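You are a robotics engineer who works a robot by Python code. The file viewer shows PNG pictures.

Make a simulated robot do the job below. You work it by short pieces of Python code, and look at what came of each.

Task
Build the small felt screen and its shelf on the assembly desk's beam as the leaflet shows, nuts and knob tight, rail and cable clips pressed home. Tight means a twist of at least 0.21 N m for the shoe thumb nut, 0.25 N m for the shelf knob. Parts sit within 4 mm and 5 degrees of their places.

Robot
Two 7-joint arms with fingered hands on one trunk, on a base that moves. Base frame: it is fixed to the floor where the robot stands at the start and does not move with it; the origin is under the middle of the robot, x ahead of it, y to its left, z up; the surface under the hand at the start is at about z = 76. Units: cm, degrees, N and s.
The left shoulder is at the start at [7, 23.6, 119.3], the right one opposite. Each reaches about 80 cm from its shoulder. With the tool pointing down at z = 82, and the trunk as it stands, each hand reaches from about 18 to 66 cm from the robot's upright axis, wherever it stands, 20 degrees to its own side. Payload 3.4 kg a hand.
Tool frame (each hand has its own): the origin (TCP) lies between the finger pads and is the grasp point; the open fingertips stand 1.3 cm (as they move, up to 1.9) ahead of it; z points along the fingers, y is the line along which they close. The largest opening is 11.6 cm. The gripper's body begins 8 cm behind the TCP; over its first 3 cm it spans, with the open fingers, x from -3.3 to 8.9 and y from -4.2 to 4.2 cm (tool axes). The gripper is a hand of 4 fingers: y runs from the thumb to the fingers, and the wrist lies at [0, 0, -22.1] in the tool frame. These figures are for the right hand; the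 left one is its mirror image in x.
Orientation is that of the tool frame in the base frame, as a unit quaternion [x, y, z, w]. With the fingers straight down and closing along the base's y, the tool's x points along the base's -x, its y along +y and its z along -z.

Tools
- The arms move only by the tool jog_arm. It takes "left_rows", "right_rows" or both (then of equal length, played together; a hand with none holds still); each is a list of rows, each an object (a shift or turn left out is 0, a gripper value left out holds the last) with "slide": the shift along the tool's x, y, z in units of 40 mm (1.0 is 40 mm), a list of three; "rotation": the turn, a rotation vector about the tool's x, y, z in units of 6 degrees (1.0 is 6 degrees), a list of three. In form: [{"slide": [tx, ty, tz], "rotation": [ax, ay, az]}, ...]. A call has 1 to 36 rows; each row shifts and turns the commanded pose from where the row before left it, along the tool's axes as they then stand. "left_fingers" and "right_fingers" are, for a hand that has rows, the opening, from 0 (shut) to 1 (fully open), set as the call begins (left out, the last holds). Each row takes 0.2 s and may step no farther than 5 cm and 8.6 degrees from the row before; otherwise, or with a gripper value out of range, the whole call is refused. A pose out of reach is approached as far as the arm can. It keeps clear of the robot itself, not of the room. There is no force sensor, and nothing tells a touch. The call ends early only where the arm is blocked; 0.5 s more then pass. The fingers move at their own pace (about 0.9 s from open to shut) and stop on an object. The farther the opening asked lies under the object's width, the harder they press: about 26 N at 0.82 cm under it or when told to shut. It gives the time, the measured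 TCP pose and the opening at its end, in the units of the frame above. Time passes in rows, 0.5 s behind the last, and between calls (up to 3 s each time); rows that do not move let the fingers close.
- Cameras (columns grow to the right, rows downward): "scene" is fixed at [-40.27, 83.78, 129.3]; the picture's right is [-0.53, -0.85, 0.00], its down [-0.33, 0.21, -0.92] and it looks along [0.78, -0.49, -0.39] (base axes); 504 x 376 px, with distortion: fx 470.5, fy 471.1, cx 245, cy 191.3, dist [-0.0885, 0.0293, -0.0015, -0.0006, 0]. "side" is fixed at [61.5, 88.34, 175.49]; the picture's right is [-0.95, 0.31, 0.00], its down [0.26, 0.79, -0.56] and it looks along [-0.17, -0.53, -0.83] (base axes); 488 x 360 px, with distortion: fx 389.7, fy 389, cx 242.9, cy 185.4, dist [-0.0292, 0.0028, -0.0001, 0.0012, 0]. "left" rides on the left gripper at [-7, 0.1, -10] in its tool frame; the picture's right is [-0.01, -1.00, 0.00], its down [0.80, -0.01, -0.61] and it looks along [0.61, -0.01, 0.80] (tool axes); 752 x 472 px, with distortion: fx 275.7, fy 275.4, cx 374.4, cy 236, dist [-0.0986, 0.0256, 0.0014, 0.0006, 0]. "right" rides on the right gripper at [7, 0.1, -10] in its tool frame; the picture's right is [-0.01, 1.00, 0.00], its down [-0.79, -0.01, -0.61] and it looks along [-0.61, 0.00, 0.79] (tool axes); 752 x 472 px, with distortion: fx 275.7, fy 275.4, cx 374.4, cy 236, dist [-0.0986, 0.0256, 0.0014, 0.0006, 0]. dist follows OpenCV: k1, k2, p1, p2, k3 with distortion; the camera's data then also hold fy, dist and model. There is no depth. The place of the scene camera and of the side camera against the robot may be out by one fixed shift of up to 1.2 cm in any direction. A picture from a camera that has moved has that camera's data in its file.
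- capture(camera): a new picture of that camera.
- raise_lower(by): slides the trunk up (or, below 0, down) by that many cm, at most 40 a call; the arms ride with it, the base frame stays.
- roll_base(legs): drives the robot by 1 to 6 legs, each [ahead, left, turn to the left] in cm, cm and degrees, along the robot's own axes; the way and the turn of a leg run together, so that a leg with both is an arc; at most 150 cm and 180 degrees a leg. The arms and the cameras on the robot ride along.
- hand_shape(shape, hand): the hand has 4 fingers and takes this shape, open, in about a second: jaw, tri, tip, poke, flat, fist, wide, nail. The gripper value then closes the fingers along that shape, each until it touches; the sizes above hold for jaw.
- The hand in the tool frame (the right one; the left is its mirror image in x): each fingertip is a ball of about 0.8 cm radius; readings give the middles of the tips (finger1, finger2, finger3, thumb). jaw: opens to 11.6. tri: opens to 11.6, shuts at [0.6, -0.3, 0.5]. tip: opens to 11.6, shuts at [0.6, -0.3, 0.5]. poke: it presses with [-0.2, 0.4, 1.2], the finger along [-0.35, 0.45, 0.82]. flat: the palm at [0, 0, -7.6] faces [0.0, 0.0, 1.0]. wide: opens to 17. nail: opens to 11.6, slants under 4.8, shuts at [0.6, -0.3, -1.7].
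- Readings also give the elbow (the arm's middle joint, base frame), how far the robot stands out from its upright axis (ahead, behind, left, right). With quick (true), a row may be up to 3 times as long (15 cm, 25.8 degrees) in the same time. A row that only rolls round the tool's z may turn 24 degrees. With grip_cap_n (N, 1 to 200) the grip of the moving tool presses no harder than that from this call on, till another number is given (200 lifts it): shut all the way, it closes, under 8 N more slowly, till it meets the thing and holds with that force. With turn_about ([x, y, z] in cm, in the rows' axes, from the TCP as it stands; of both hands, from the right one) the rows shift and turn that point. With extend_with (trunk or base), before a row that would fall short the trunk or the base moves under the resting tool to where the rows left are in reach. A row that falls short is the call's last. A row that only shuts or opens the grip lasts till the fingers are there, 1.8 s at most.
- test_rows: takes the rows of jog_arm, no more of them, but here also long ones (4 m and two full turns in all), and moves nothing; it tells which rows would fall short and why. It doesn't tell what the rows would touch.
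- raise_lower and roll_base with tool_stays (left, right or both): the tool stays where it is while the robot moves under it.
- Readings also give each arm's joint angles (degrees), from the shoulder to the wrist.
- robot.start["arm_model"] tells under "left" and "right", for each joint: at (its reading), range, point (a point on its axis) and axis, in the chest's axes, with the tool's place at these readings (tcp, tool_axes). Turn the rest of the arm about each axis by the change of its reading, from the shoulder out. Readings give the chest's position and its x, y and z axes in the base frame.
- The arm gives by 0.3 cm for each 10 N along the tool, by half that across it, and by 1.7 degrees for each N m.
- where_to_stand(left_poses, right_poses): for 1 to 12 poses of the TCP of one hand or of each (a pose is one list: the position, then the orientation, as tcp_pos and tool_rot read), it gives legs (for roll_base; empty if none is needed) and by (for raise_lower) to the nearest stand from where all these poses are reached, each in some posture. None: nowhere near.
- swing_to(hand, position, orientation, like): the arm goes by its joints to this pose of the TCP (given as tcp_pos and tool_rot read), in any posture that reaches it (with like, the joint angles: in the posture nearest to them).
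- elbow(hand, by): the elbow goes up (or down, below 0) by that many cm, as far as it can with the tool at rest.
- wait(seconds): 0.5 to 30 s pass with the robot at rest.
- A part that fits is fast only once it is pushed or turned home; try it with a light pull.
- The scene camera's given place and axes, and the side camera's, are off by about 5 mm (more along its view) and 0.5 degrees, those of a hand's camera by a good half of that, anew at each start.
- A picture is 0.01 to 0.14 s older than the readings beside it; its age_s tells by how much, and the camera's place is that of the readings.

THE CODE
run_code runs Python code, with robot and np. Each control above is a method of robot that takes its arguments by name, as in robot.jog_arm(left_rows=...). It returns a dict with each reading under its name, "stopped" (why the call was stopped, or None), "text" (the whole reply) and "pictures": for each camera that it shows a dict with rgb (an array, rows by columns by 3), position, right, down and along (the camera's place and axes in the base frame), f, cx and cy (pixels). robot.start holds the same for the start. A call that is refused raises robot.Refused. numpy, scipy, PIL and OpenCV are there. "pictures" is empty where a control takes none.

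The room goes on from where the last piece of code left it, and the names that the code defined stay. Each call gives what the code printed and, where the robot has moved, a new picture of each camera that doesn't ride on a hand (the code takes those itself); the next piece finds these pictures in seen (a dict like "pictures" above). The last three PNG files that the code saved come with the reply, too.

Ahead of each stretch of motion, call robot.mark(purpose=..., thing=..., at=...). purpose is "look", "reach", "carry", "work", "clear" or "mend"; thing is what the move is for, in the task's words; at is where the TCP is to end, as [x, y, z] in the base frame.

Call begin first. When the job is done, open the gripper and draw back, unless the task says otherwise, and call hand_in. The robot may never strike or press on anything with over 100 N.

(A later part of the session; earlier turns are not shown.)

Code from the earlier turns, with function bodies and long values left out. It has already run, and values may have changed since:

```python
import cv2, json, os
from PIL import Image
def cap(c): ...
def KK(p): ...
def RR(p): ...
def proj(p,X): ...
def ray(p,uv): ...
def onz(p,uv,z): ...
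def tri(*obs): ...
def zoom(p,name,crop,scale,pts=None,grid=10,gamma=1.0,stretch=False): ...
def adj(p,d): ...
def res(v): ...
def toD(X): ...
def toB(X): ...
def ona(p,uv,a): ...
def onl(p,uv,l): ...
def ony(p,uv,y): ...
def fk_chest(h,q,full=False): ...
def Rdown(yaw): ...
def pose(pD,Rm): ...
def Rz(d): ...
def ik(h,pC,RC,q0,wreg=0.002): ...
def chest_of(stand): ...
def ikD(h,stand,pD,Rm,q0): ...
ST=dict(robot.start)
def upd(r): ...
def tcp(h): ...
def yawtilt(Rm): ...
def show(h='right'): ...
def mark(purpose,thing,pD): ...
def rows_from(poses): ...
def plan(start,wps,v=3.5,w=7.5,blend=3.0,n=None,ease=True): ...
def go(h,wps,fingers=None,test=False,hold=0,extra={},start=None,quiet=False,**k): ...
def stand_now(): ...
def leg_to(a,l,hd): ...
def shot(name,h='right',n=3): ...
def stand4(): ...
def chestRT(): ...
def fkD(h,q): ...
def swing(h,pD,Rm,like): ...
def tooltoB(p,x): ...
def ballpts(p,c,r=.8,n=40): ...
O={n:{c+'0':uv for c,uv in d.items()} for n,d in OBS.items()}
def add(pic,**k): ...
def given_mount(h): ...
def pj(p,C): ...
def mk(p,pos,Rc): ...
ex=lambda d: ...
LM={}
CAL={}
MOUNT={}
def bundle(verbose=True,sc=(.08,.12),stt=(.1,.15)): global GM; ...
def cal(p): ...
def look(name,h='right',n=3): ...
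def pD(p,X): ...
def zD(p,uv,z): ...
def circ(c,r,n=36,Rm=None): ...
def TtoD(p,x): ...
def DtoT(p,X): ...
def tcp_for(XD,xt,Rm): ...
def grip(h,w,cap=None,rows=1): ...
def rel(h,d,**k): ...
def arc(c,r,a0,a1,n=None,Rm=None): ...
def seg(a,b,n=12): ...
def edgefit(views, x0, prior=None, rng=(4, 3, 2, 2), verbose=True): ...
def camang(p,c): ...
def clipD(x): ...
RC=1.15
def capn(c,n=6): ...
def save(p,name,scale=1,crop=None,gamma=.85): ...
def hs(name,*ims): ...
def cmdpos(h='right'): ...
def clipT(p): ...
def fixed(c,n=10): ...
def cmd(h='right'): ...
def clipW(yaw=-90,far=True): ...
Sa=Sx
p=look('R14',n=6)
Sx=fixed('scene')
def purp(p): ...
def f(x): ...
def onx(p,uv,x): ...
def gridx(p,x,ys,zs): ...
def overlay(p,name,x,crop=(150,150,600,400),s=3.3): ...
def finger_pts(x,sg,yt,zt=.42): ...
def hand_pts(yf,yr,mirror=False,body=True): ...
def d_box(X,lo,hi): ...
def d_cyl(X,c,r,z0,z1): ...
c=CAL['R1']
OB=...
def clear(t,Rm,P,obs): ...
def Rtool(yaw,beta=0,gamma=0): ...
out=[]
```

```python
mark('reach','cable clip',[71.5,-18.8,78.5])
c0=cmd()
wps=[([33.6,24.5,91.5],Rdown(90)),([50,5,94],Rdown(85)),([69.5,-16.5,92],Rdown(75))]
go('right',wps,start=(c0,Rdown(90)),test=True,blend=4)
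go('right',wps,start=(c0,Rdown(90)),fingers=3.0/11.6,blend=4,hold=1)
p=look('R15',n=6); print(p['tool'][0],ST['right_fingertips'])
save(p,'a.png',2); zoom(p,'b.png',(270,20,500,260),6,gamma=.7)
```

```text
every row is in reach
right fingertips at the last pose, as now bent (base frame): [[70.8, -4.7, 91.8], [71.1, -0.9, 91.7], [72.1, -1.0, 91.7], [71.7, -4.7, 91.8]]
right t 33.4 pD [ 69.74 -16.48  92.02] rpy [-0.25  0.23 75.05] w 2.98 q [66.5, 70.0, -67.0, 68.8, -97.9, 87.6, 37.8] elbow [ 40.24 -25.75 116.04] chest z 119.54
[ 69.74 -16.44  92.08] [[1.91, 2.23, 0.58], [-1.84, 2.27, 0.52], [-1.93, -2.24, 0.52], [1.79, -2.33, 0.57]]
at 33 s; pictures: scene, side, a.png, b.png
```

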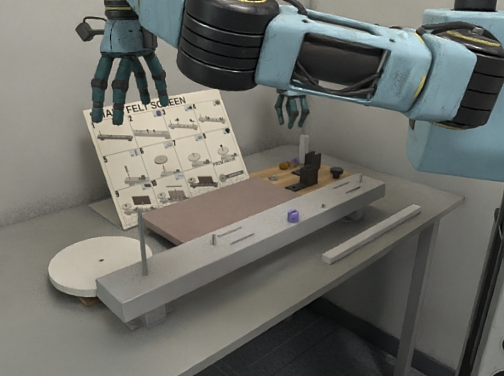

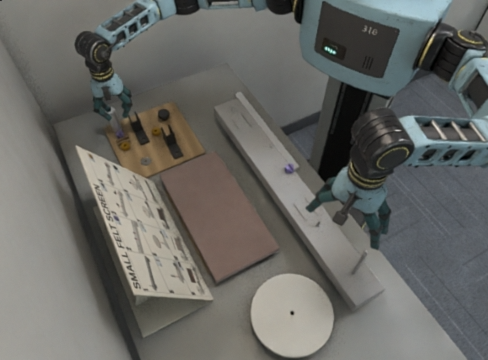

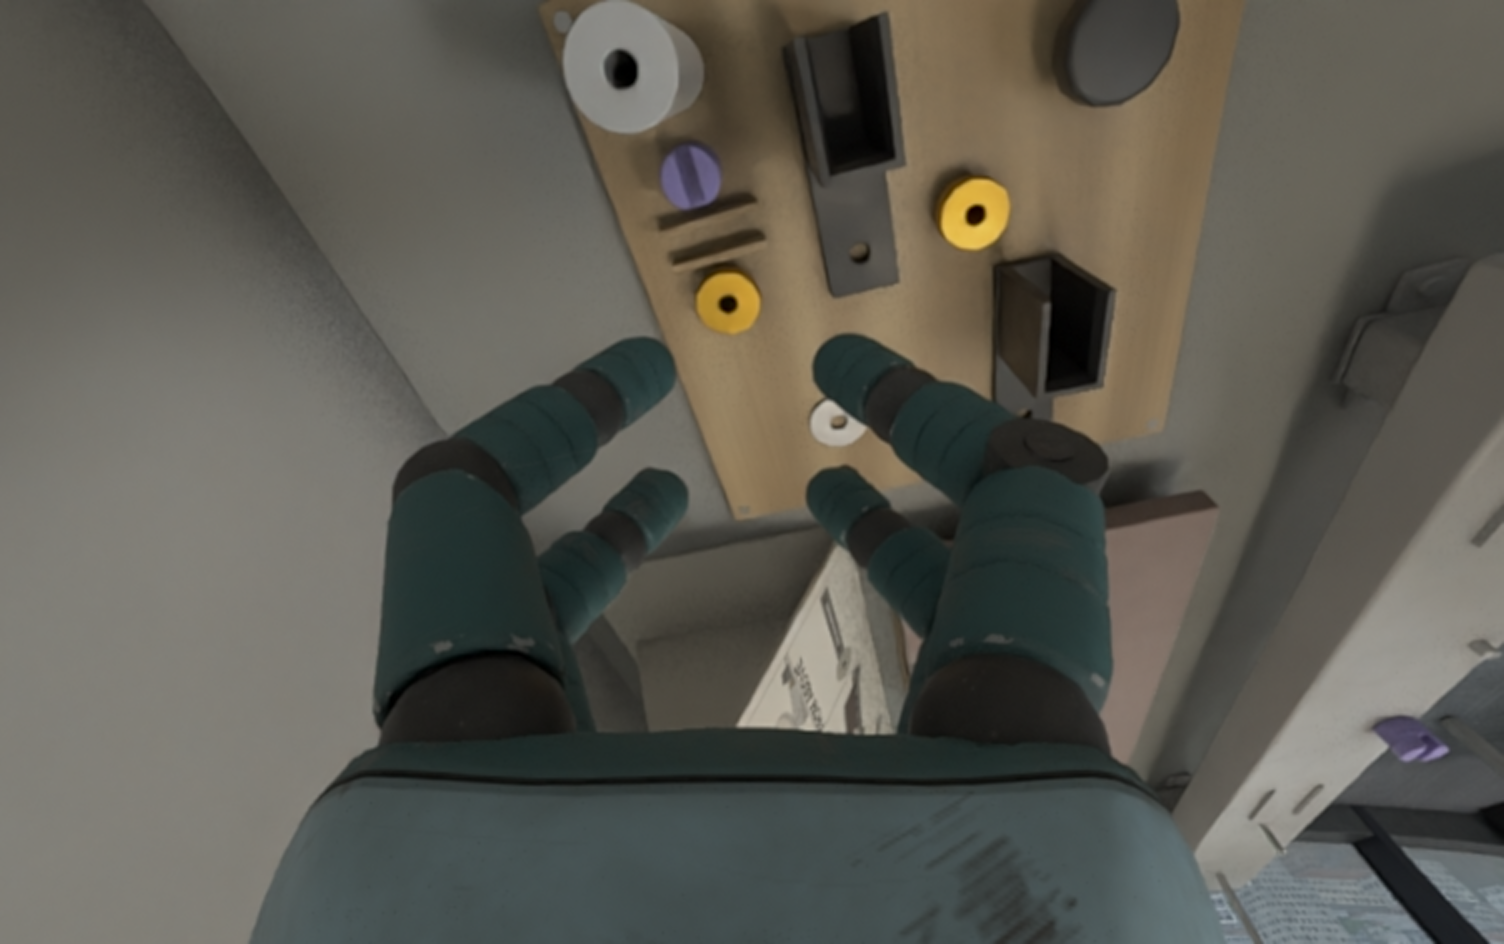

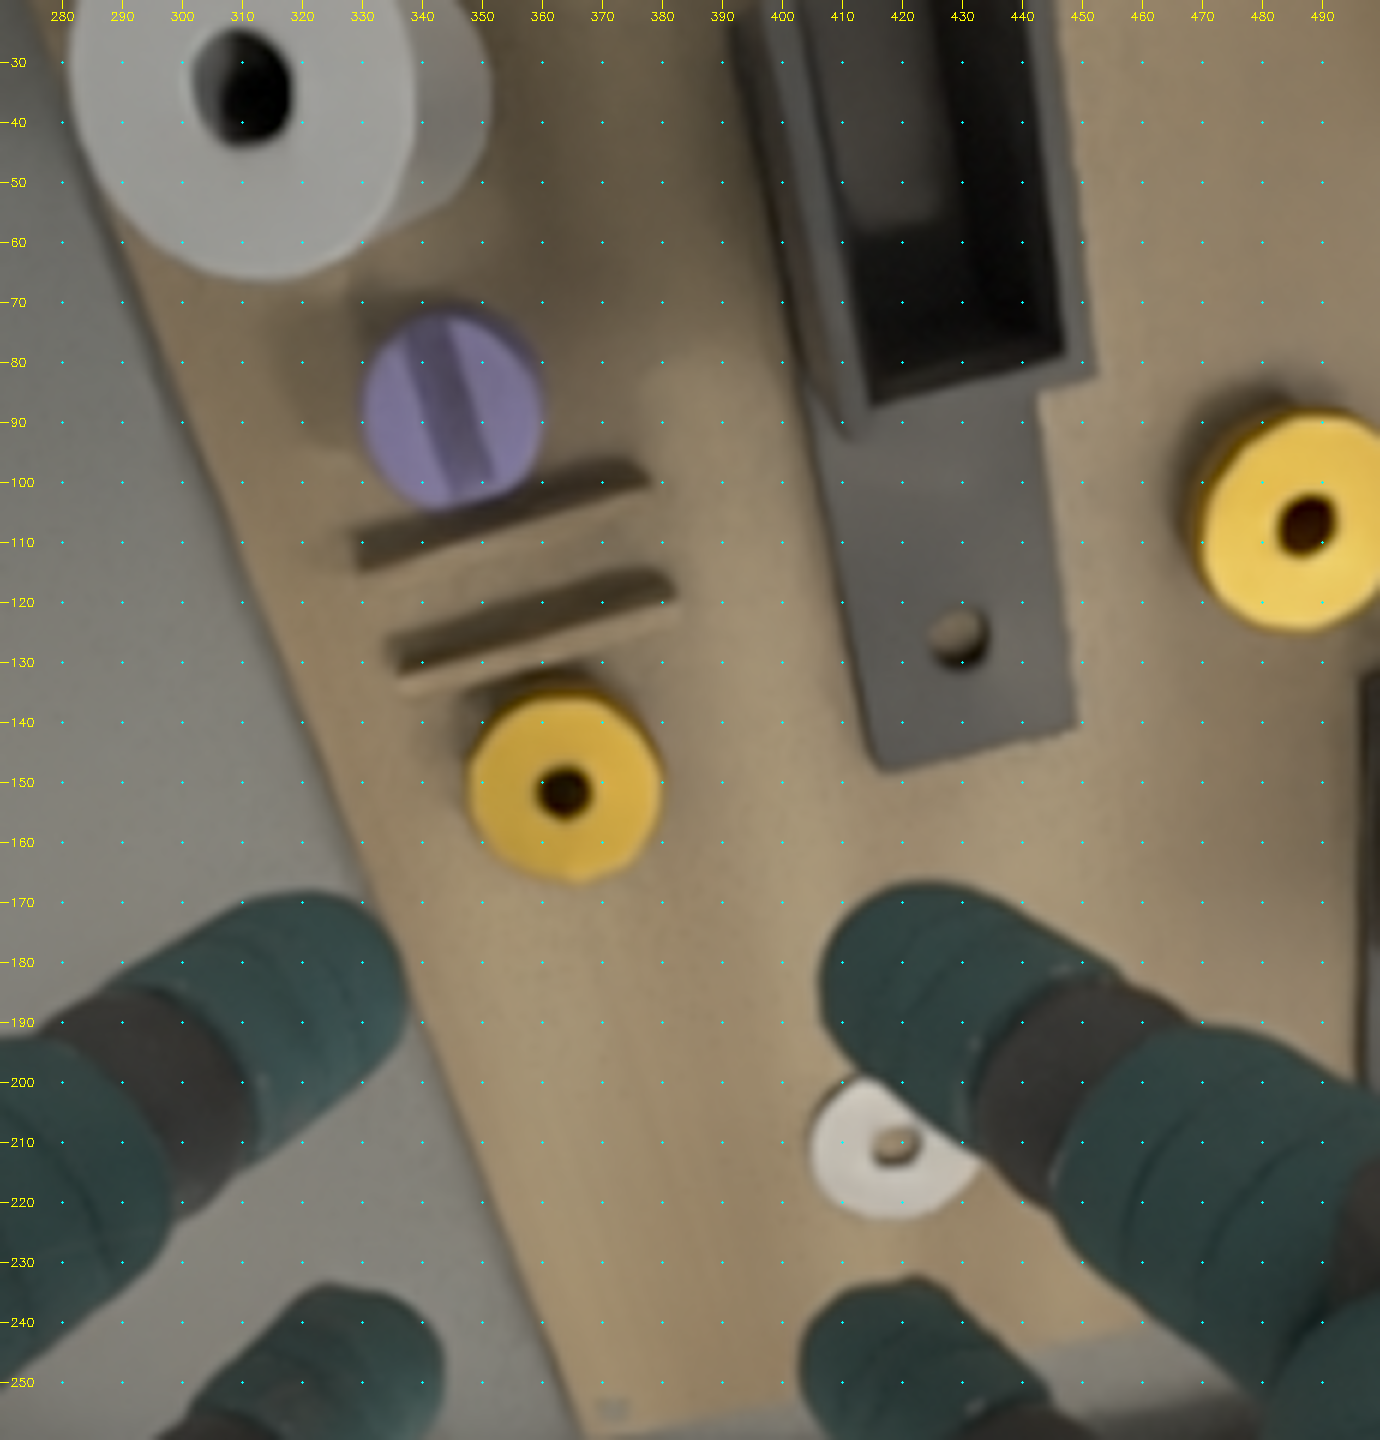

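```python
add('R15',clipB=(345.2,88.3),nutB=(363.7,151.7),nutA=(487.5,107.2),sleevetop=(310.2,34.3),shoeBhole=(429.5,126),washer=(419,210.6),TSfl=(371.8,254.5),shBfci=(414.3,87.7),shBnci=(447.2,78.8),shBnc=(452.7,82.3),shBfc=(410.5,93),plBfl=(415.5,148.8),plBnl=(449.3,141),rib2f=(336,132.3),rib2n=(382.5,119.5),rib1f=(329.3,115),rib1n=(378,100.3))
add('R1',shBfc=(149,155.5),shBnc=(150,139.3),plBfl=(200,158.5),plBnl=(202.3,142),rib1n=(169.5,159.5),rib1f=(169.7,180),rib2n=(178.5,163),rib2f=(177.7,184))
O['clipB'].pop('R1')
bundle(verbose=False); print()
for n in('clipB','nutB','nutA','sleevetop','shoeBhole','shBfc','shBnc','plBfl','plBnl','rib1f','rib1n','rib2f','rib2n','washer'): print(n,LM[n])
p=CAL['R15']
print(edgefit([(p,lambda x:[arc(x[:3],1.15,0,354)])],[71.03,-20.6,78.4],prior=[1,1,.02]))
hs('a.png',zoom(p,None,(675,305,752,395),11,gamma=.8,pts=pD(p,circ([33.35,22.97,84.7],1.15,12))),zoom(p,None,(380,0,470,100),8,gamma=.6))
```

```text
mount corr [ 0.07 -0.23  0.39 -0.02 -0.27  0.12] [ 0.29 -0.02 -0.25 -0.3   0.08  0.1 ] cost 82.27457007501735
tip [ 0.64 -1.29] tip [-2.29 -1.83] tip [2.41 1.74] tip [-1.28  1.96] 
clipB [ 70.88 -20.7   78.23]
nutB [ 71.   -15.13  77.89]
nutA [ 59.79 -16.21  77.95]
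sleevetop [ 70.86 -24.51  85.33]
shoeBhole [ 64.71 -15.56  76.98]
shBfc [ 66.17 -19.6   81.69]
shBnc [ 63.22 -19.52  81.55]
plBfl [ 66.34 -13.71  76.74]
plBnl [ 63.08 -13.62  76.66]
rib1f [ 73.1  -18.88  76.95]
rib1n [ 68.63 -18.92  77.08]
rib2f [ 73.03 -17.29  77.12]
rib2n [ 68.66 -17.26  77.11]
washer [67.26 -6.71 76.6 ]
fit [70.899, -20.704, 78.411] sd [0.008, 0.009, 0.024] med px 0.25
[ 70.9  -20.7   78.41]
at 33 s; pictures: a.png
```

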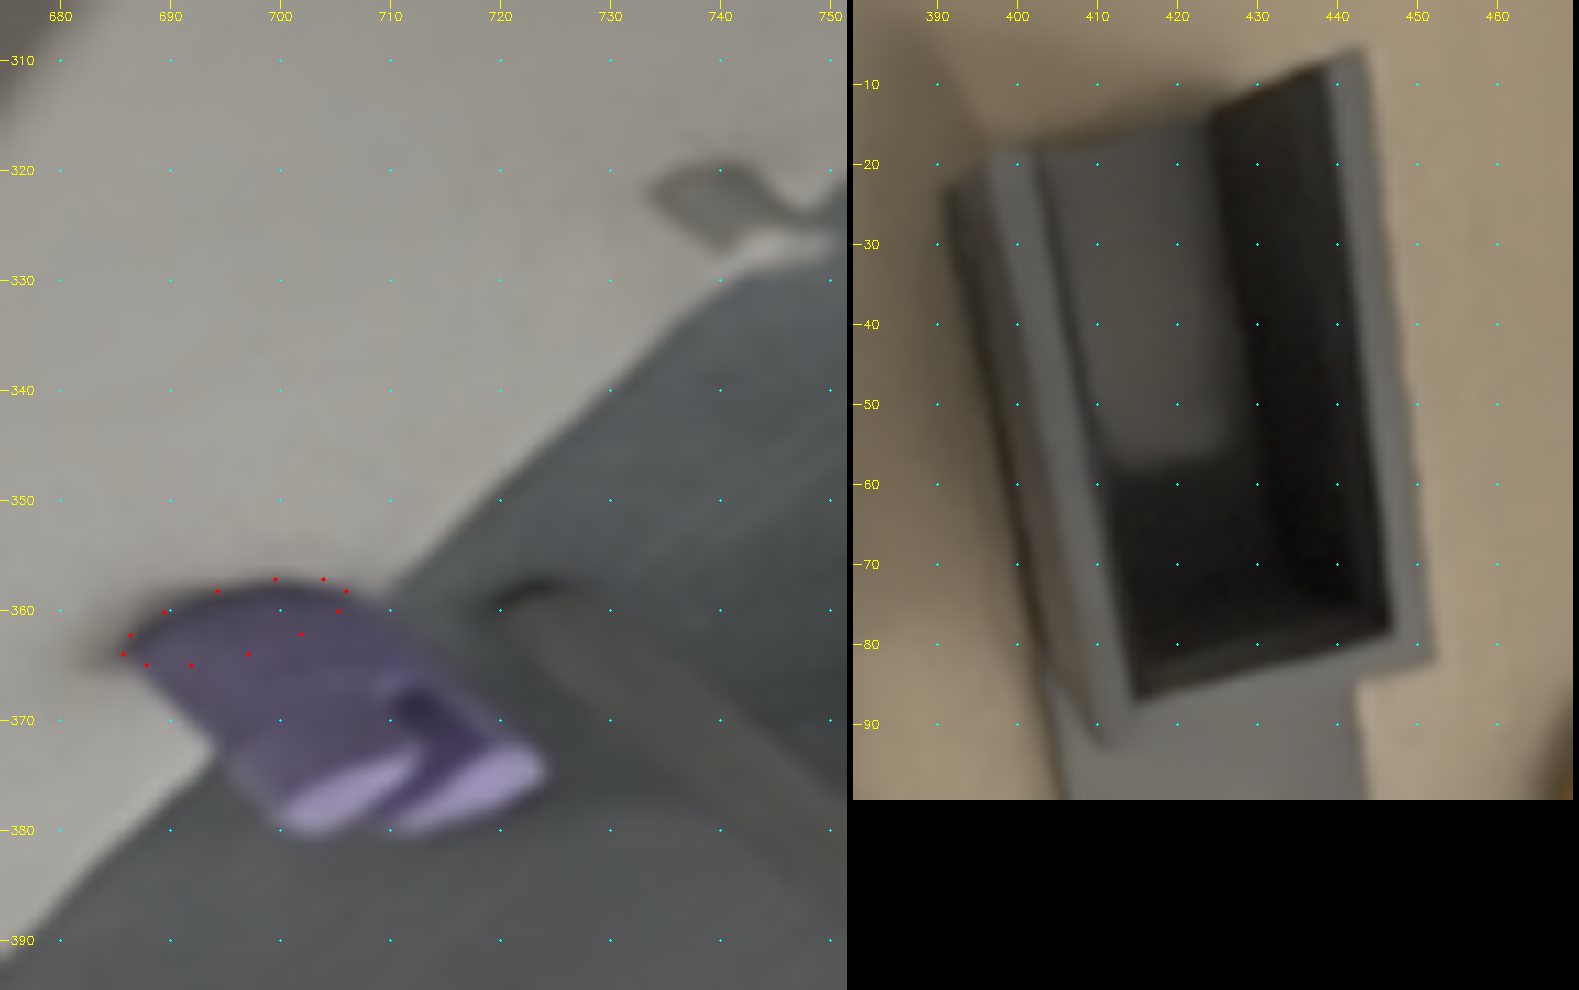

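```python
OB.update({'sleeve':lambda X:d_cyl(X,(70.86,-24.51),1.5,76,85.4),
'shoeBp':lambda X:d_box(X,(63.05,-24.1,76),(66.35,-13.65,76.95)),
'shoeB':lambda X:d_box(X,(63.2,-24.1,76),(66.2,-19.55,81.7)),
'ribs':lambda X:d_box(X,(68.6,-18.95,76),(73.1,-16.9,77.2)),
'nutB':lambda X:d_cyl(X,(71.0,-15.13),1.48,76,77.92)})
from scipy.optimize import minimize
Pa=np.vstack([hand_pts(2.15,2.15),hand_pts(1.6,.5),hand_pts(1.6,1.2,body=False)])
def ev(v,off=(0,0),full=False):
    yaw,b,g=v[:3]; Rm=Rtool(yaw,b,g); h=78.15-abs(np.sin(np.radians(g)))*1.65
    t=tcp_for([70.9,-20.7,h],[1.9,0,.42],Rm); cl=clear(t,Rm,Pa,OB)
    return (t,Rm,cl) if full else -min(cl.values())
for gm in(0,-4,-8,-12):
  best=[]
  for y0 in(30,50,70,85):
    s=minimize(lambda v:ev([v[0],v[1],gm]),[y0,-8],method='Nelder-Mead'); best.append((round(-s.fun,2),np.round(s.x,1).tolist()))
  print(gm,best)
  b=max(best); t,Rm,cl=ev(b[1]+[gm],full=True); print('   ',t,{k:round(v,2) for k,v in cl.items()},ikD('right',stand4(),t,Rm,ST['right_joint angles'])[:2])
```

```text
0 [(np.float64(-0.32), [32.6, 2.2]), (np.float64(-0.13), [58.1, -8.2]), (np.float64(-0.13), [58.1, -8.2]), (np.float64(-0.46), [108.8, -13.2])]
    [ 71.86 -19.15  78.84] {'tray': 0.85, 'sleeve': -0.12, 'shoeBp': 2.06, 'shoeB': -0.13, 'ribs': 0.23, 'nutB': -0.13, 'nutA': 5.93, 'knob': 9.34, 'shoeA': 8.61} (array([ 52.73,  58.82, -64.68,  42.54, -90.18,  66.68,  35.8 ]), np.float64(0.0009291470884619242))
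-4 [(np.float64(-0.09), [37.0, 1.8]), (np.float64(-0.06), [57.6, -8.8]), (np.float64(-0.06), [57.6, -8.8]), (np.float64(-0.19), [106.2, -13.2])]
    [ 71.9  -19.18  78.74] {'tray': 0.59, 'sleeve': -0.06, 'shoeBp': 2.09, 'shoeB': -0.06, 'ribs': 0.26, 'nutB': -0.06, 'nutA': 6.26, 'knob': 9.55, 'shoeA': 8.91} (array([ 55.64,  52.72, -62.4 ,  29.49, -89.31,  71.47,  27.96]), np.float64(0.0028726792233517732))
-8 [(np.float64(-0.09), [37.4, 1.2]), (np.float64(0.04), [57.9, -9.8]), (np.float64(0.04), [57.9, -9.8]), (np.float64(-0.17), [84.9, -8.8])]
    [ 71.91 -19.2   78.65] {'tray': 0.33, 'sleeve': 0.04, 'shoeBp': 2.1, 'shoeB': 0.04, 'ribs': 0.31, 'nutB': 0.04, 'nutA': 6.57, 'knob': 9.73, 'shoeA': 9.24} (array([ 61.58,  44.94, -67.17,  11.54, -83.72,  74.89,  17.22]), np.float64(0.5847231085455052))
-12 [(np.float64(-0.06), [38.7, -1.6]), (np.float64(-0.03), [57.2, -8.1]), (np.float64(-0.03), [57.2, -8.1]), (np.float64(0.04), [77.3, -13.1])]
    [ 71.37 -19.    78.64] {'tray': 0.07, 'sleeve': 0.04, 'shoeBp': 1.89, 'shoeB': 0.04, 'ribs': 0.33, 'nutB': 0.04, 'nutA': 7.11, 'knob': 9.58, 'shoeA': 9.12} (array([ 62.41,  45.21, -71.95,  11.44, -78.73,  80.24,  -2.45]), np.float64(2.539265556562122))
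at 33 s; pictures: none, as the robot has not moved
```

```python
tB,RB,cl=ev([58,-8.5,-2],full=True); print(tB,cl)
Po=hand_pts(2.15,2.15)
for name,dv in(('vert',np.array([0,0,1.])),('axis',-toD(RB[:,2]))):
    print(name,dv,[(lambda c:(min(c,key=c.get),round(min(c.values()),2)))(clear(tB+dv*s,RB,Po,OB)) for s in(0,.5,1,2,3,4,6,8,10)])
dvB=-toD(RB[:,2])
go('right',[(tB+dvB*8,RB),(tB+dvB*2,RB)],fingers=2.75/11.6,v=2,hold=1)
p=look('R16',n=6); print(p['tool'][0]-tB,ST['right_fingertips'])
save(p,'a.png',2,gamma=.7)
x=edgefit([(p,clipW(-90))],[70.9,-20.7,76.4,0,0],prior=[1,1,.03,.1,.1])
zoom(p,'b.png',(270,60,500,290),5.5,gamma=.6,pts=pD(p,np.vstack(clipW(-90)(x))))
```

```text
[ 71.88 -19.17  78.79] {'tray': 0.7182060953373138, 'sleeve': -0.07595935117511221, 'shoeBp': 2.081456240809168, 'shoeB': -0.1173001860007521, 'ribs': 0.2487925033818411, 'nutB': -0.09169867216304228, 'nutA': 6.097740895566844, 'knob': 9.437122364729783, 'shoeA': 8.758727475663283}
vert [0. 0. 1.] [('shoeB', -0.12), ('sleeve', 0.05), ('sleeve', 0.25), ('sleeve', 0.59), ('sleeve', 0.81), ('sleeve', 0.81), ('sleeve', 0.81), ('sleeve', 0.97), ('sleeve', 2.26)]
axis [-0.05 -0.14  0.99] [('shoeB', -0.12), ('sleeve', 0.0), ('sleeve', 0.17), ('sleeve', 0.43), ('sleeve', 0.4), ('sleeve', 0.27), ('sleeve', 0.01), ('sleeve', -0.08), ('sleeve', 1.63)]
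right t 35.7 pD [ 71.62 -19.44  80.78] rpy [ 2.38 -8.89 58.23] w 2.61 q [54.8, 61.7, -65.5, 44.7, -87.2, 70.1, 34.7] elbow [ 40.72 -22.92 111.97] chest z 119.54
[-0.24 -0.26  2.01] [[1.89, 2.21, 0.54], [-1.93, 2.19, 0.52], [-1.93, -2.14, 0.52], [1.76, -2.28, 0.54]]
fit [70.935, -20.825, 76.636, 0.01, 0.013] sd [0.011, 0.021, 0.037, 0.098, 0.098] med px 0.12
at 36 s; pictures: scene, side, a.png, b.png
```

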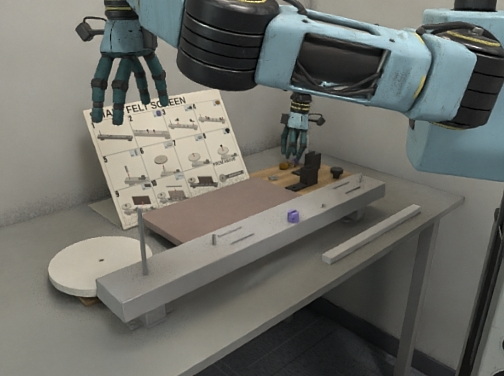

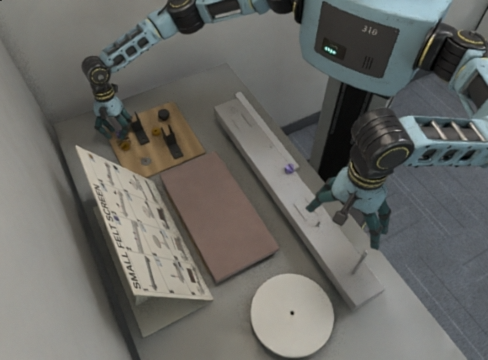

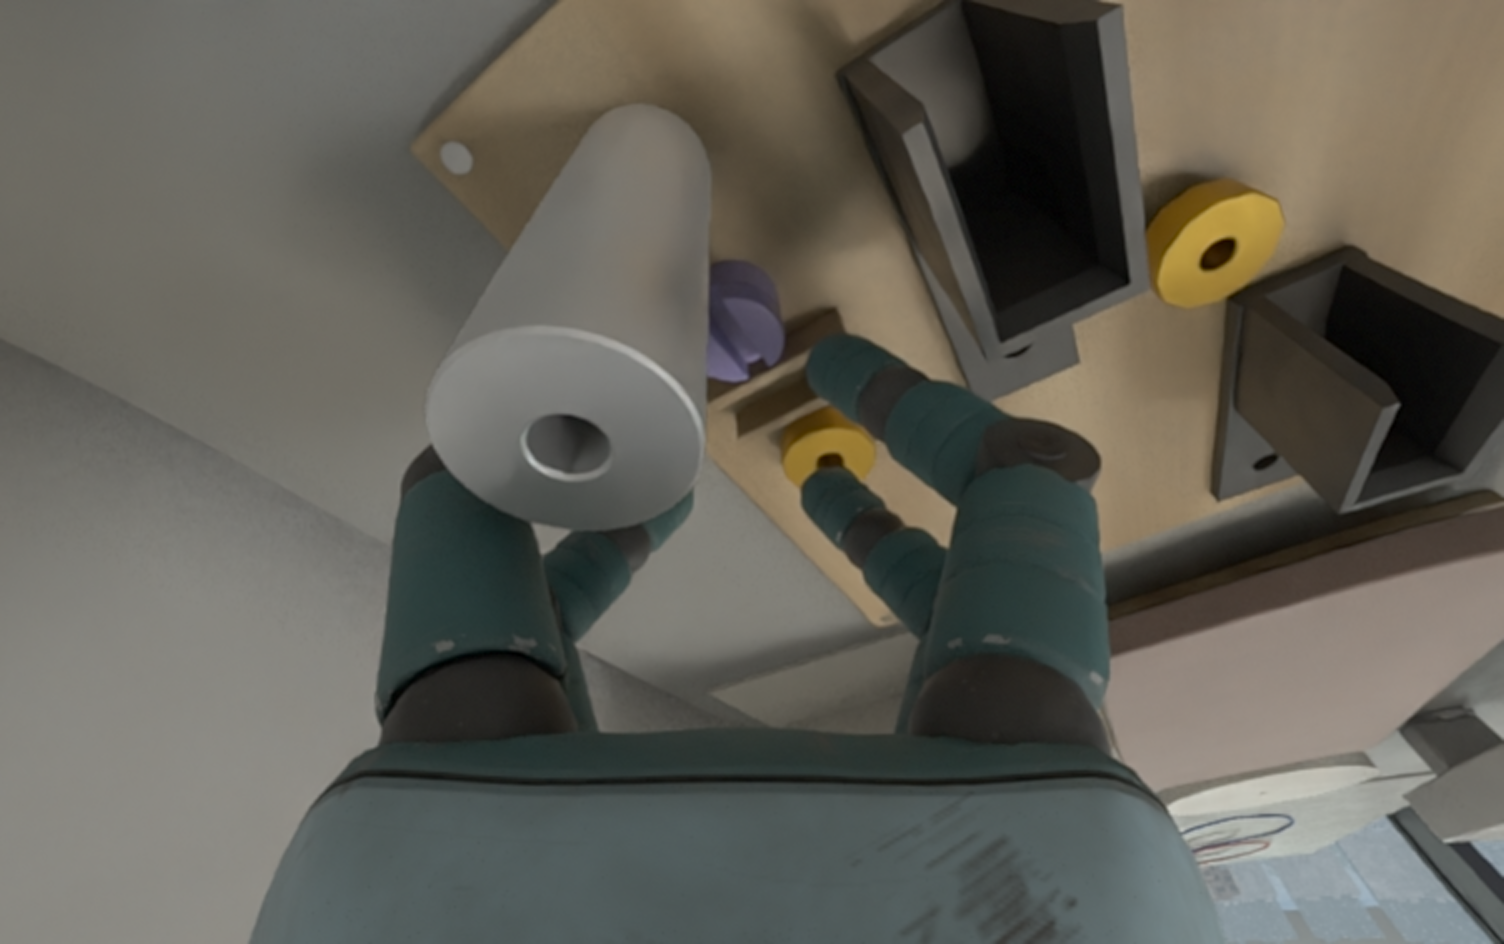

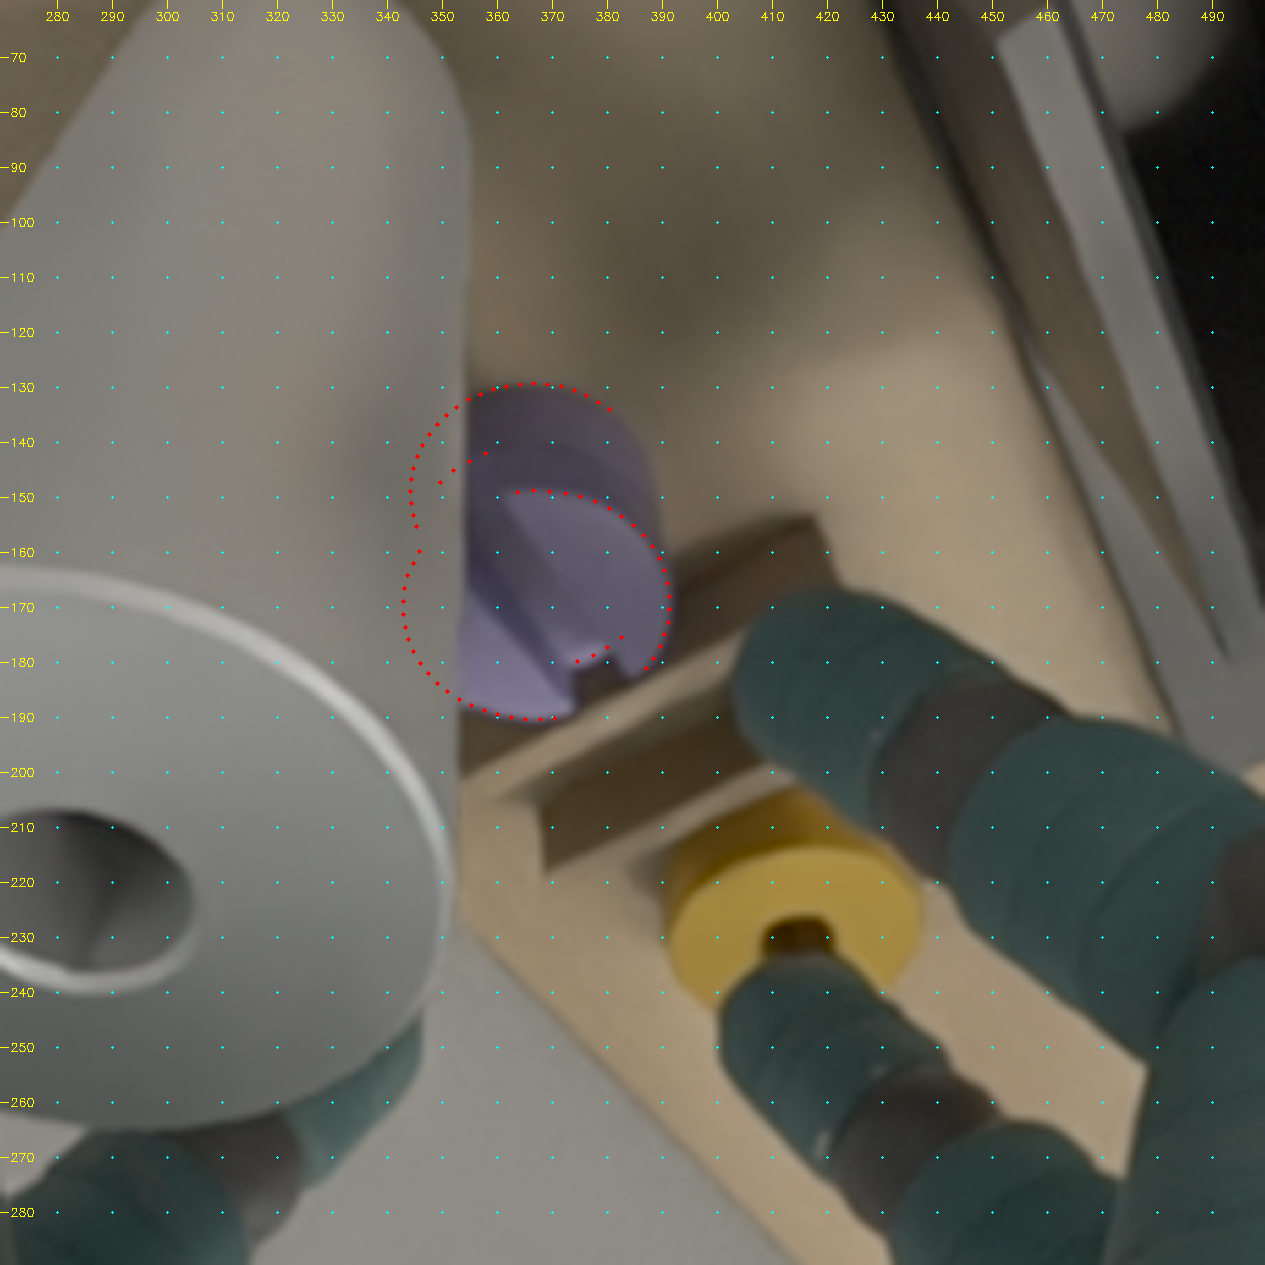

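```python
p=CAL['R16']
print('sleeve',edgefit([(p,lambda x:[arc(x[:3],1.5,0,354)])],[70.86,-24.51,85.35],rng=(8,5,3,2)),edgefit([(p,lambda x:[arc(x[:3],1.5,-180,-60)])],[70.86,-24.51,76.4],prior=[1,1,.01]))
print('nutB',edgefit([(p,lambda x:[arc(x[:3],1.45,-200,-20)])],[71,-15.13,77.9],prior=[1,1,.01]))
print('rib2 far top',toD(tri((p,(368.5,218.5)),(CAL['R15'],(336,132.3)))[0]),'rib1 near bottom',zD(p,(417.5,153.5),76.4))
print('shoeB corner',toD(tri((p,(493,178.5)),(CAL['R15'],(410.5,93)))[0]))
x=edgefit([(p,lambda x:[arc(x[:3],RC,-190,-100),arc(np.array(x[:3])+[0,0,2],RC,-245,-115),arc(np.array(x[:3])+[0,0,2],RC,20,65)])],[70.9,-20.7,76.4],prior=[1,1,.01])
print(tcp('right')[0],p['tool'][0],cmd())
```

```text
fit [70.951, -24.512, 85.424] sd [0.004, 0.003, 0.005] med px 0.12
fit [70.946, -24.513, 76.401] sd [0.008, 0.006, 0.01] med px 0.1
sleeve [ 70.95 -24.51  85.42] [ 70.95 -24.51  76.4 ]
fit [71.107, -15.106, 77.901] sd [0.01, 0.012, 0.01] med px 0.11
nutB [ 71.11 -15.11  77.9 ]
rib2 far top [ 72.93 -17.47  77.73] rib1 near bottom [ 68.76 -18.99  76.4 ]
shoeB corner [ 66.2  -19.57  81.53]
fit [70.982, -20.708, 76.412] sd [0.008, 0.017, 0.028] med px 0.24
[ 71.62 -19.44  80.78] [ 71.63 -19.43  80.8 ] [ 71.6  -19.34  80.87]
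at 36 s; pictures: scene, side
```

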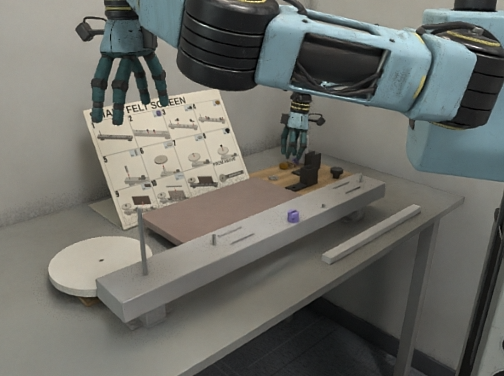

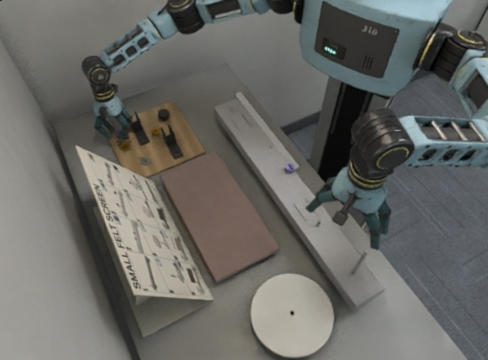

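```python
d=tB+[.08,0,.08]-p['tool'][0]; t0,Rm=tcp('right')
go('right',[(t0+[d[0],d[1],-.7],None),(t0+d,None)],n=5,blend=.3,hold=1)
p=look('R17',n=6); print(p['tool'][0]-tB,cmd()-tB,ST['right_fingertips'])
print('sleeve',edgefit([(p,lambda x:[arc(x[:3],1.5,-200,-20)])],[70.9,-24.51,85.4],rng=(10,5,3,2)))
save(p,'a.png',2,gamma=.7)
```

```text
right t 37.6 pD [ 71.86 -19.06  79.37] rpy [ 2.51 -8.69 58.16] w 2.66 q [55.2, 57.2, -65.6, 37.6, -87.3, 69.5, 31.7] elbow [ 41.73 -21.46 110.93] chest z 119.6
[-0.01  0.13  0.54] [0.09 0.08 0.13] [[1.95, 2.02, 0.24], [-1.93, 2.19, 0.52], [-1.93, -2.14, 0.52], [1.76, -2.28, 0.54]]
fit [70.944, -24.468, 85.451] sd [0.007, 0.003, 0.008] med px 0.11
sleeve [ 70.94 -24.47  85.45]
at 38 s; pictures: scene, side, a.png
```

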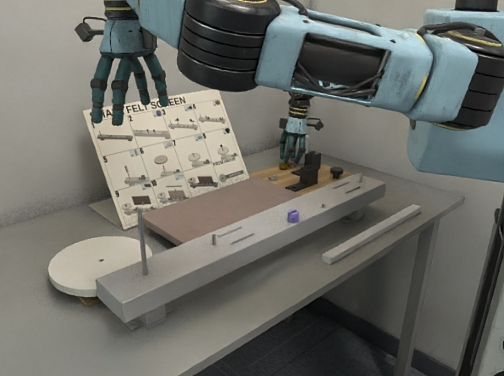

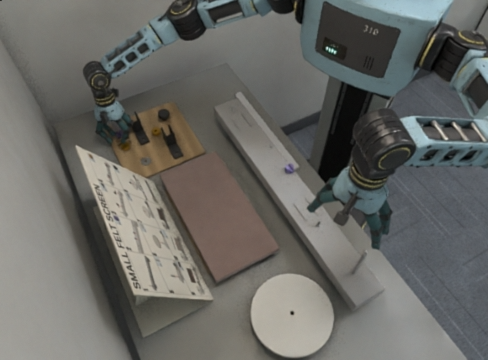

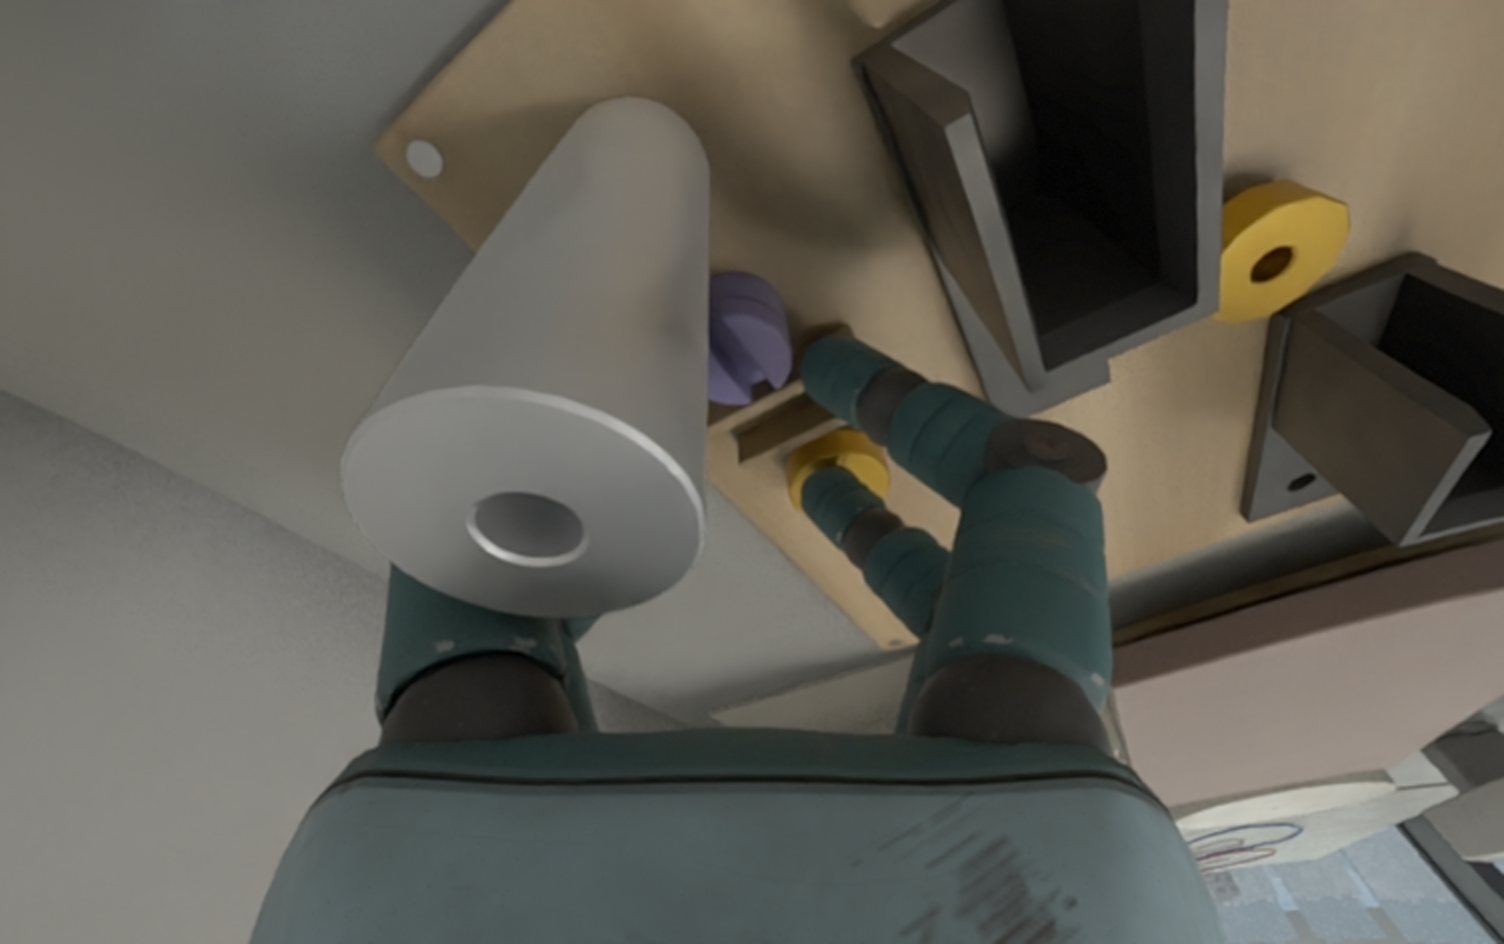

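```python
def finger_pts(x,sg,yt,zt=.5):
    pip=np.array([3.75+.535*(yt-.5),-3.3-.16*(yt-.5)]) if yt<3.5 else np.array([5.35+.3*(yt-3.5),-3.8])
    tip=np.array([yt,zt]);dip=tip+(pip-tip)*.33;mcp=np.array([3.0,-7.7]);out=[]
    for a,b,r0,r1,n in((tip,dip,.8,.82,3),(dip,pip,.85,1.05,6),(pip,mcp,1.08,1.15,6)):
        for t in np.linspace(0,1,n): q=a+(b-a)*t; out.append([x,sg*q[0],q[1],r0+(r1-r0)*t])
    out+=[[x+dx,sg*(yt+.1),zt+.95,.15] for dx in(-.45,0,.45)]
    return out
OB['ribs']=lambda X:d_box(X,(68.65,-18.98,76),(73.05,-17.1,77.72))
t,Rm=p['tool']; print('now',{k:round(v,2) for k,v in clear(t-[.08,0,0],Rm,hand_pts(2.2,2.2),OB).items()})
Pa=np.vstack([hand_pts(2.1,2.1),np.array(finger_pts(1.9,1,1.6,.4)+finger_pts(1.9,-1,1.6,.4)+finger_pts(-1.9,1,.5,.1)+finger_pts(-1.9,-1,.5,.1)+finger_pts(-1.9,1,1.3,.4))])
def ev(v,full=False):
    yaw,b,g,dx=v; Rm=Rtool(yaw,b,g); h=78.15-abs(np.sin(np.radians(g)))*1.65
    t=tcp_for([70.9,-20.7,h],[1.9-dx,0,.42],Rm); cl=clear(t,Rm,Pa,OB)
    return (t,Rm,cl) if full else -min(cl.values())
for g in(-2,-5):
  for dx in(0,.15):
    for yaw in(58,63,68,73,78):
        b=min(np.arange(-16,-4,1.),key=lambda b:ev([yaw,b,g,dx])); t,Rm,cl=ev([yaw,b,g,dx],True)
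        print(g,dx,yaw,b,{k:round(cl[k],2) for k in('sleeve','shoeB','ribs','nutB','tray')})
```

```text
now {'tray': 0.89, 'sleeve': 0.11, 'shoeBp': 2.26, 'shoeB': 0.16, 'ribs': -0.09, 'nutB': 0.15, 'nutA': 6.41, 'knob': 9.62, 'shoeA': 8.75}
-2 0 58 -10.0 {'sleeve': -0.19, 'shoeB': -0.15, 'ribs': -0.13, 'nutB': -0.26, 'tray': 0.37}
-2 0 63 -9.0 {'sleeve': 0.18, 'shoeB': -0.37, 'ribs': -0.03, 'nutB': -0.32, 'tray': 0.38}
-2 0 68 -7.0 {'sleeve': 0.66, 'shoeB': -0.46, 'ribs': -0.03, 'nutB': -0.41, 'tray': 0.39}
-2 0 73 -5.0 {'sleeve': 0.89, 'shoeB': -0.47, 'ribs': -0.13, 'nutB': -0.48, 'tray': 0.4}
-2 0 78 -5.0 {'sleeve': 0.93, 'shoeB': -0.51, 'ribs': -0.13, 'nutB': -0.41, 'tray': 0.4}
-2 0.15 58 -10.0 {'sleeve': -0.3, 'shoeB': -0.29, 'ribs': -0.09, 'nutB': -0.28, 'tray': 0.35}
-2 0.15 63 -7.0 {'sleeve': 0.28, 'shoeB': -0.38, 'ribs': -0.17, 'nutB': -0.42, 'tray': 0.37}
-2 0.15 68 -6.0 {'sleeve': 0.65, 'shoeB': -0.48, 'ribs': -0.18, 'nutB': -0.5, 'tray': 0.38}
-2 0.15 73 -5.0 {'sleeve': 0.8, 'shoeB': -0.51, 'ribs': -0.21, 'nutB': -0.43, 'tray': 0.39}
-2 0.15 78 -5.0 {'sleeve': 0.84, 'shoeB': -0.53, 'ribs': -0.26, 'nutB': -0.27, 'tray': 0.39}
-5 0 58 -11.0 {'sleeve': -0.15, 'shoeB': -0.11, 'ribs': -0.15, 'nutB': -0.18, 'tray': 0.17}
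-5 0 63 -10.0 {'sleeve': 0.25, 'shoeB': -0.24, 'ribs': 0.0, 'nutB': -0.23, 'tray': 0.18}
-5 0 68 -9.0 {'sleeve': 0.39, 'shoeB': -0.28, 'ribs': -0.01, 'nutB': -0.28, 'tray': 0.18}
-5 0 73 -8.0 {'sleeve': 0.5, 'shoeB': -0.3, 'ribs': -0.07, 'nutB': -0.3, 'tray': 0.19}
-5 0 78 -8.0 {'sleeve': 0.56, 'shoeB': -0.32, 'ribs': -0.09, 'nutB': -0.27, 'tray': 0.19}
-5 0.15 58 -10.0 {'sleeve': -0.16, 'shoeB': -0.17, 'ribs': -0.1, 'nutB': -0.25, 'tray': 0.15}
-5 0.15 63 -10.0 {'sleeve': 0.15, 'shoeB': -0.31, 'ribs': -0.1, 'nutB': -0.25, 'tray': 0.15}
-5 0.15 68 -8.0 {'sleeve': 0.4, 'shoeB': -0.31, 'ribs': -0.16, 'nutB': -0.32, 'tray': 0.17}
-5 0.15 73 -8.0 {'sleeve': 0.43, 'shoeB': -0.34, 'ribs': -0.18, 'nutB': -0.29, 'tray': 0.17}
-5 0.15 78 -5.0 {'sleeve': 0.77, 'shoeB': -0.3, 'ribs': -0.26, 'nutB': -0.25, 'tray': 0.19}
at 38 s; pictures: none, as the robot has not moved
```

```python
RB=Rtool(63,-10.5,-4); tB=tcp_for([70.9,-20.7,78.25],[1.9,0,.42],RB)
print({k:round(v,2) for k,v in clear(tB,RB,Pa,OB).items()})
off=np.array([.08,0,0])
c0=cmd(); Rc0=Rtool(58,-8.5,-2)
mark('mend','cable clip',tB)
wps=[(c0+[0,0,.6],Rc0),(tB+off+[0,0,.5],RB),(tB+off,RB)]
go('right',wps,start=(c0,Rc0),test=True,n=6,blend=.3)
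go('right',wps,start=(c0,Rc0),n=6,v=1,w=4,blend=.3,hold=1)
p=look('R18',n=6); print(p['tool'][0]-tB,cmd()-tB,ST['right_fingertips'])
print('sleeve',edgefit([(p,lambda x:[arc(x[:3],1.5,-200,-20)])],[70.9,-24.51,85.4],rng=(10,5,3,2)))
save(p,'a.png',2,gamma=.7)
```

```text
{'tray': 0.46, 'sleeve': 0.21, 'shoeBp': 2.2, 'shoeB': -0.17, 'ribs': 0.0, 'nutB': -0.03, 'nutA': 6.47, 'knob': 9.43, 'shoeA': 9.14}
every row is in reach
right fingertips at the last pose, as now bent (base frame): [[71.7, -6.3, 78.5], [72.5, -2.6, 79.0], [76.8, -3.8, 78.7], [75.8, -7.3, 78.0]]
right t 39.5 pD [ 71.85 -19.06  79.42] rpy [  4.51 -10.84  62.75] w 2.65 q [56.7, 54.0, -64.4, 29.7, -85.3, 72.3, 21.2] elbow [ 42.73 -20.12 110.76] chest z 119.57
[0.11 0.11 0.37] [ 0.07 -0.02 -0.02] [[1.9, 2.2, 0.35], [-1.93, 2.19, 0.52], [-1.93, -2.14, 0.52], [1.76, -2.28, 0.54]]
fit [70.925, -24.428, 85.456] sd [0.004, 0.003, 0.006] med px 0.12
sleeve [ 70.92 -24.43  85.46]
at 40 s; pictures: scene, side, a.png
```

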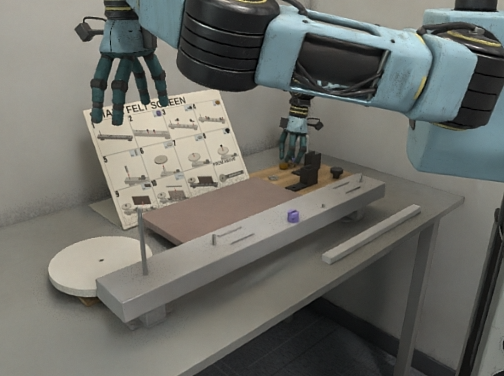

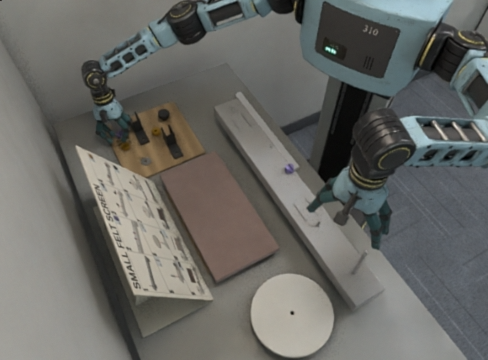

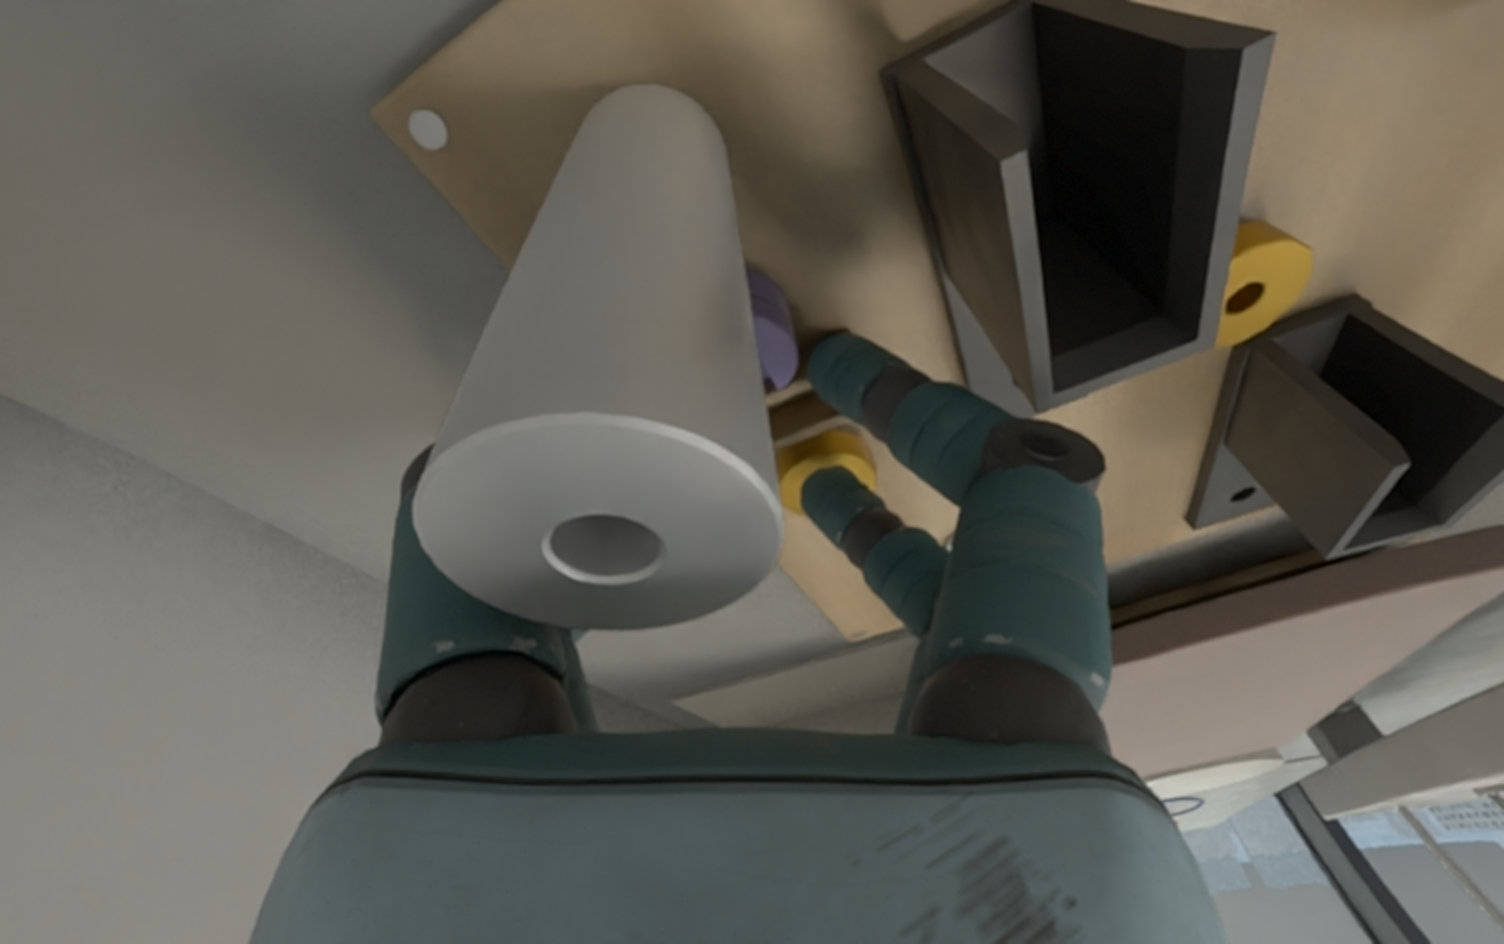

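```python
for n,uv in(('R16',(493,178.5)),('R17',(514.5,195.5)),('R18',(517.5,206.5))):
    p=CAL[n]; X=zD(p,uv,81.6); print(n,X,'corner in tool',DtoT(p,[66.25,-19.55,81.6]),'rib end',DtoT(p,[68.7,-18.95,77.72]),'rib mid',DtoT(p,[69.5,-18.95,77.72]),'clip top',DtoT(p,[70.95,-20.7,78.4]))
p=CAL['R18']
rb=np.vstack([seg([68.7,-18.95,77.72],[73.05,-18.95,77.72],10),seg([68.7,-18.95,76.4],[68.7,-18.95,77.72],5),seg([68.7,-17.4,77.72],[73.05,-17.4,77.72],10)])
hs('a.png',zoom(p,None,(365,130,565,270),7,gamma=.6,pts=pD(p,np.vstack([rb,[[66.25,-19.55,81.6]]]))))
p=CAL['R16']
hs('b.png',zoom(p,None,(340,130,540,270),7,gamma=.6,pts=pD(p,np.vstack([rb,[[66.25,-19.55,81.6]]]))))
Sx=fixed('scene');zoom(Sx,'c.png',(270,130,330,185),18,gamma=.7,grid=5)
```

```text
R16 [ 66.24 -19.63  81.6 ] corner in tool [ 2.78  4.56 -1.06] rib end [1.6  2.62 2.97] rib mid [1.19 1.94 3.01] clip top [ 1.79 -0.18  2.14]
R17 [ 66.21 -19.45  81.6 ] corner in tool [ 3.01  4.62 -2.56] rib end [1.82 2.67 1.47] rib mid [1.41 1.99 1.5 ] clip top [ 2.02 -0.13  0.63]
R18 [ 66.21 -19.34  81.6 ] corner in tool [ 2.57  4.94 -2.38] rib end [1.67 2.71 1.58] rib mid [1.31 2.   1.6 ] clip top [ 2.06 -0.02  0.6 ]
at 40 s; pictures: a.png, b.png, c.png
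```

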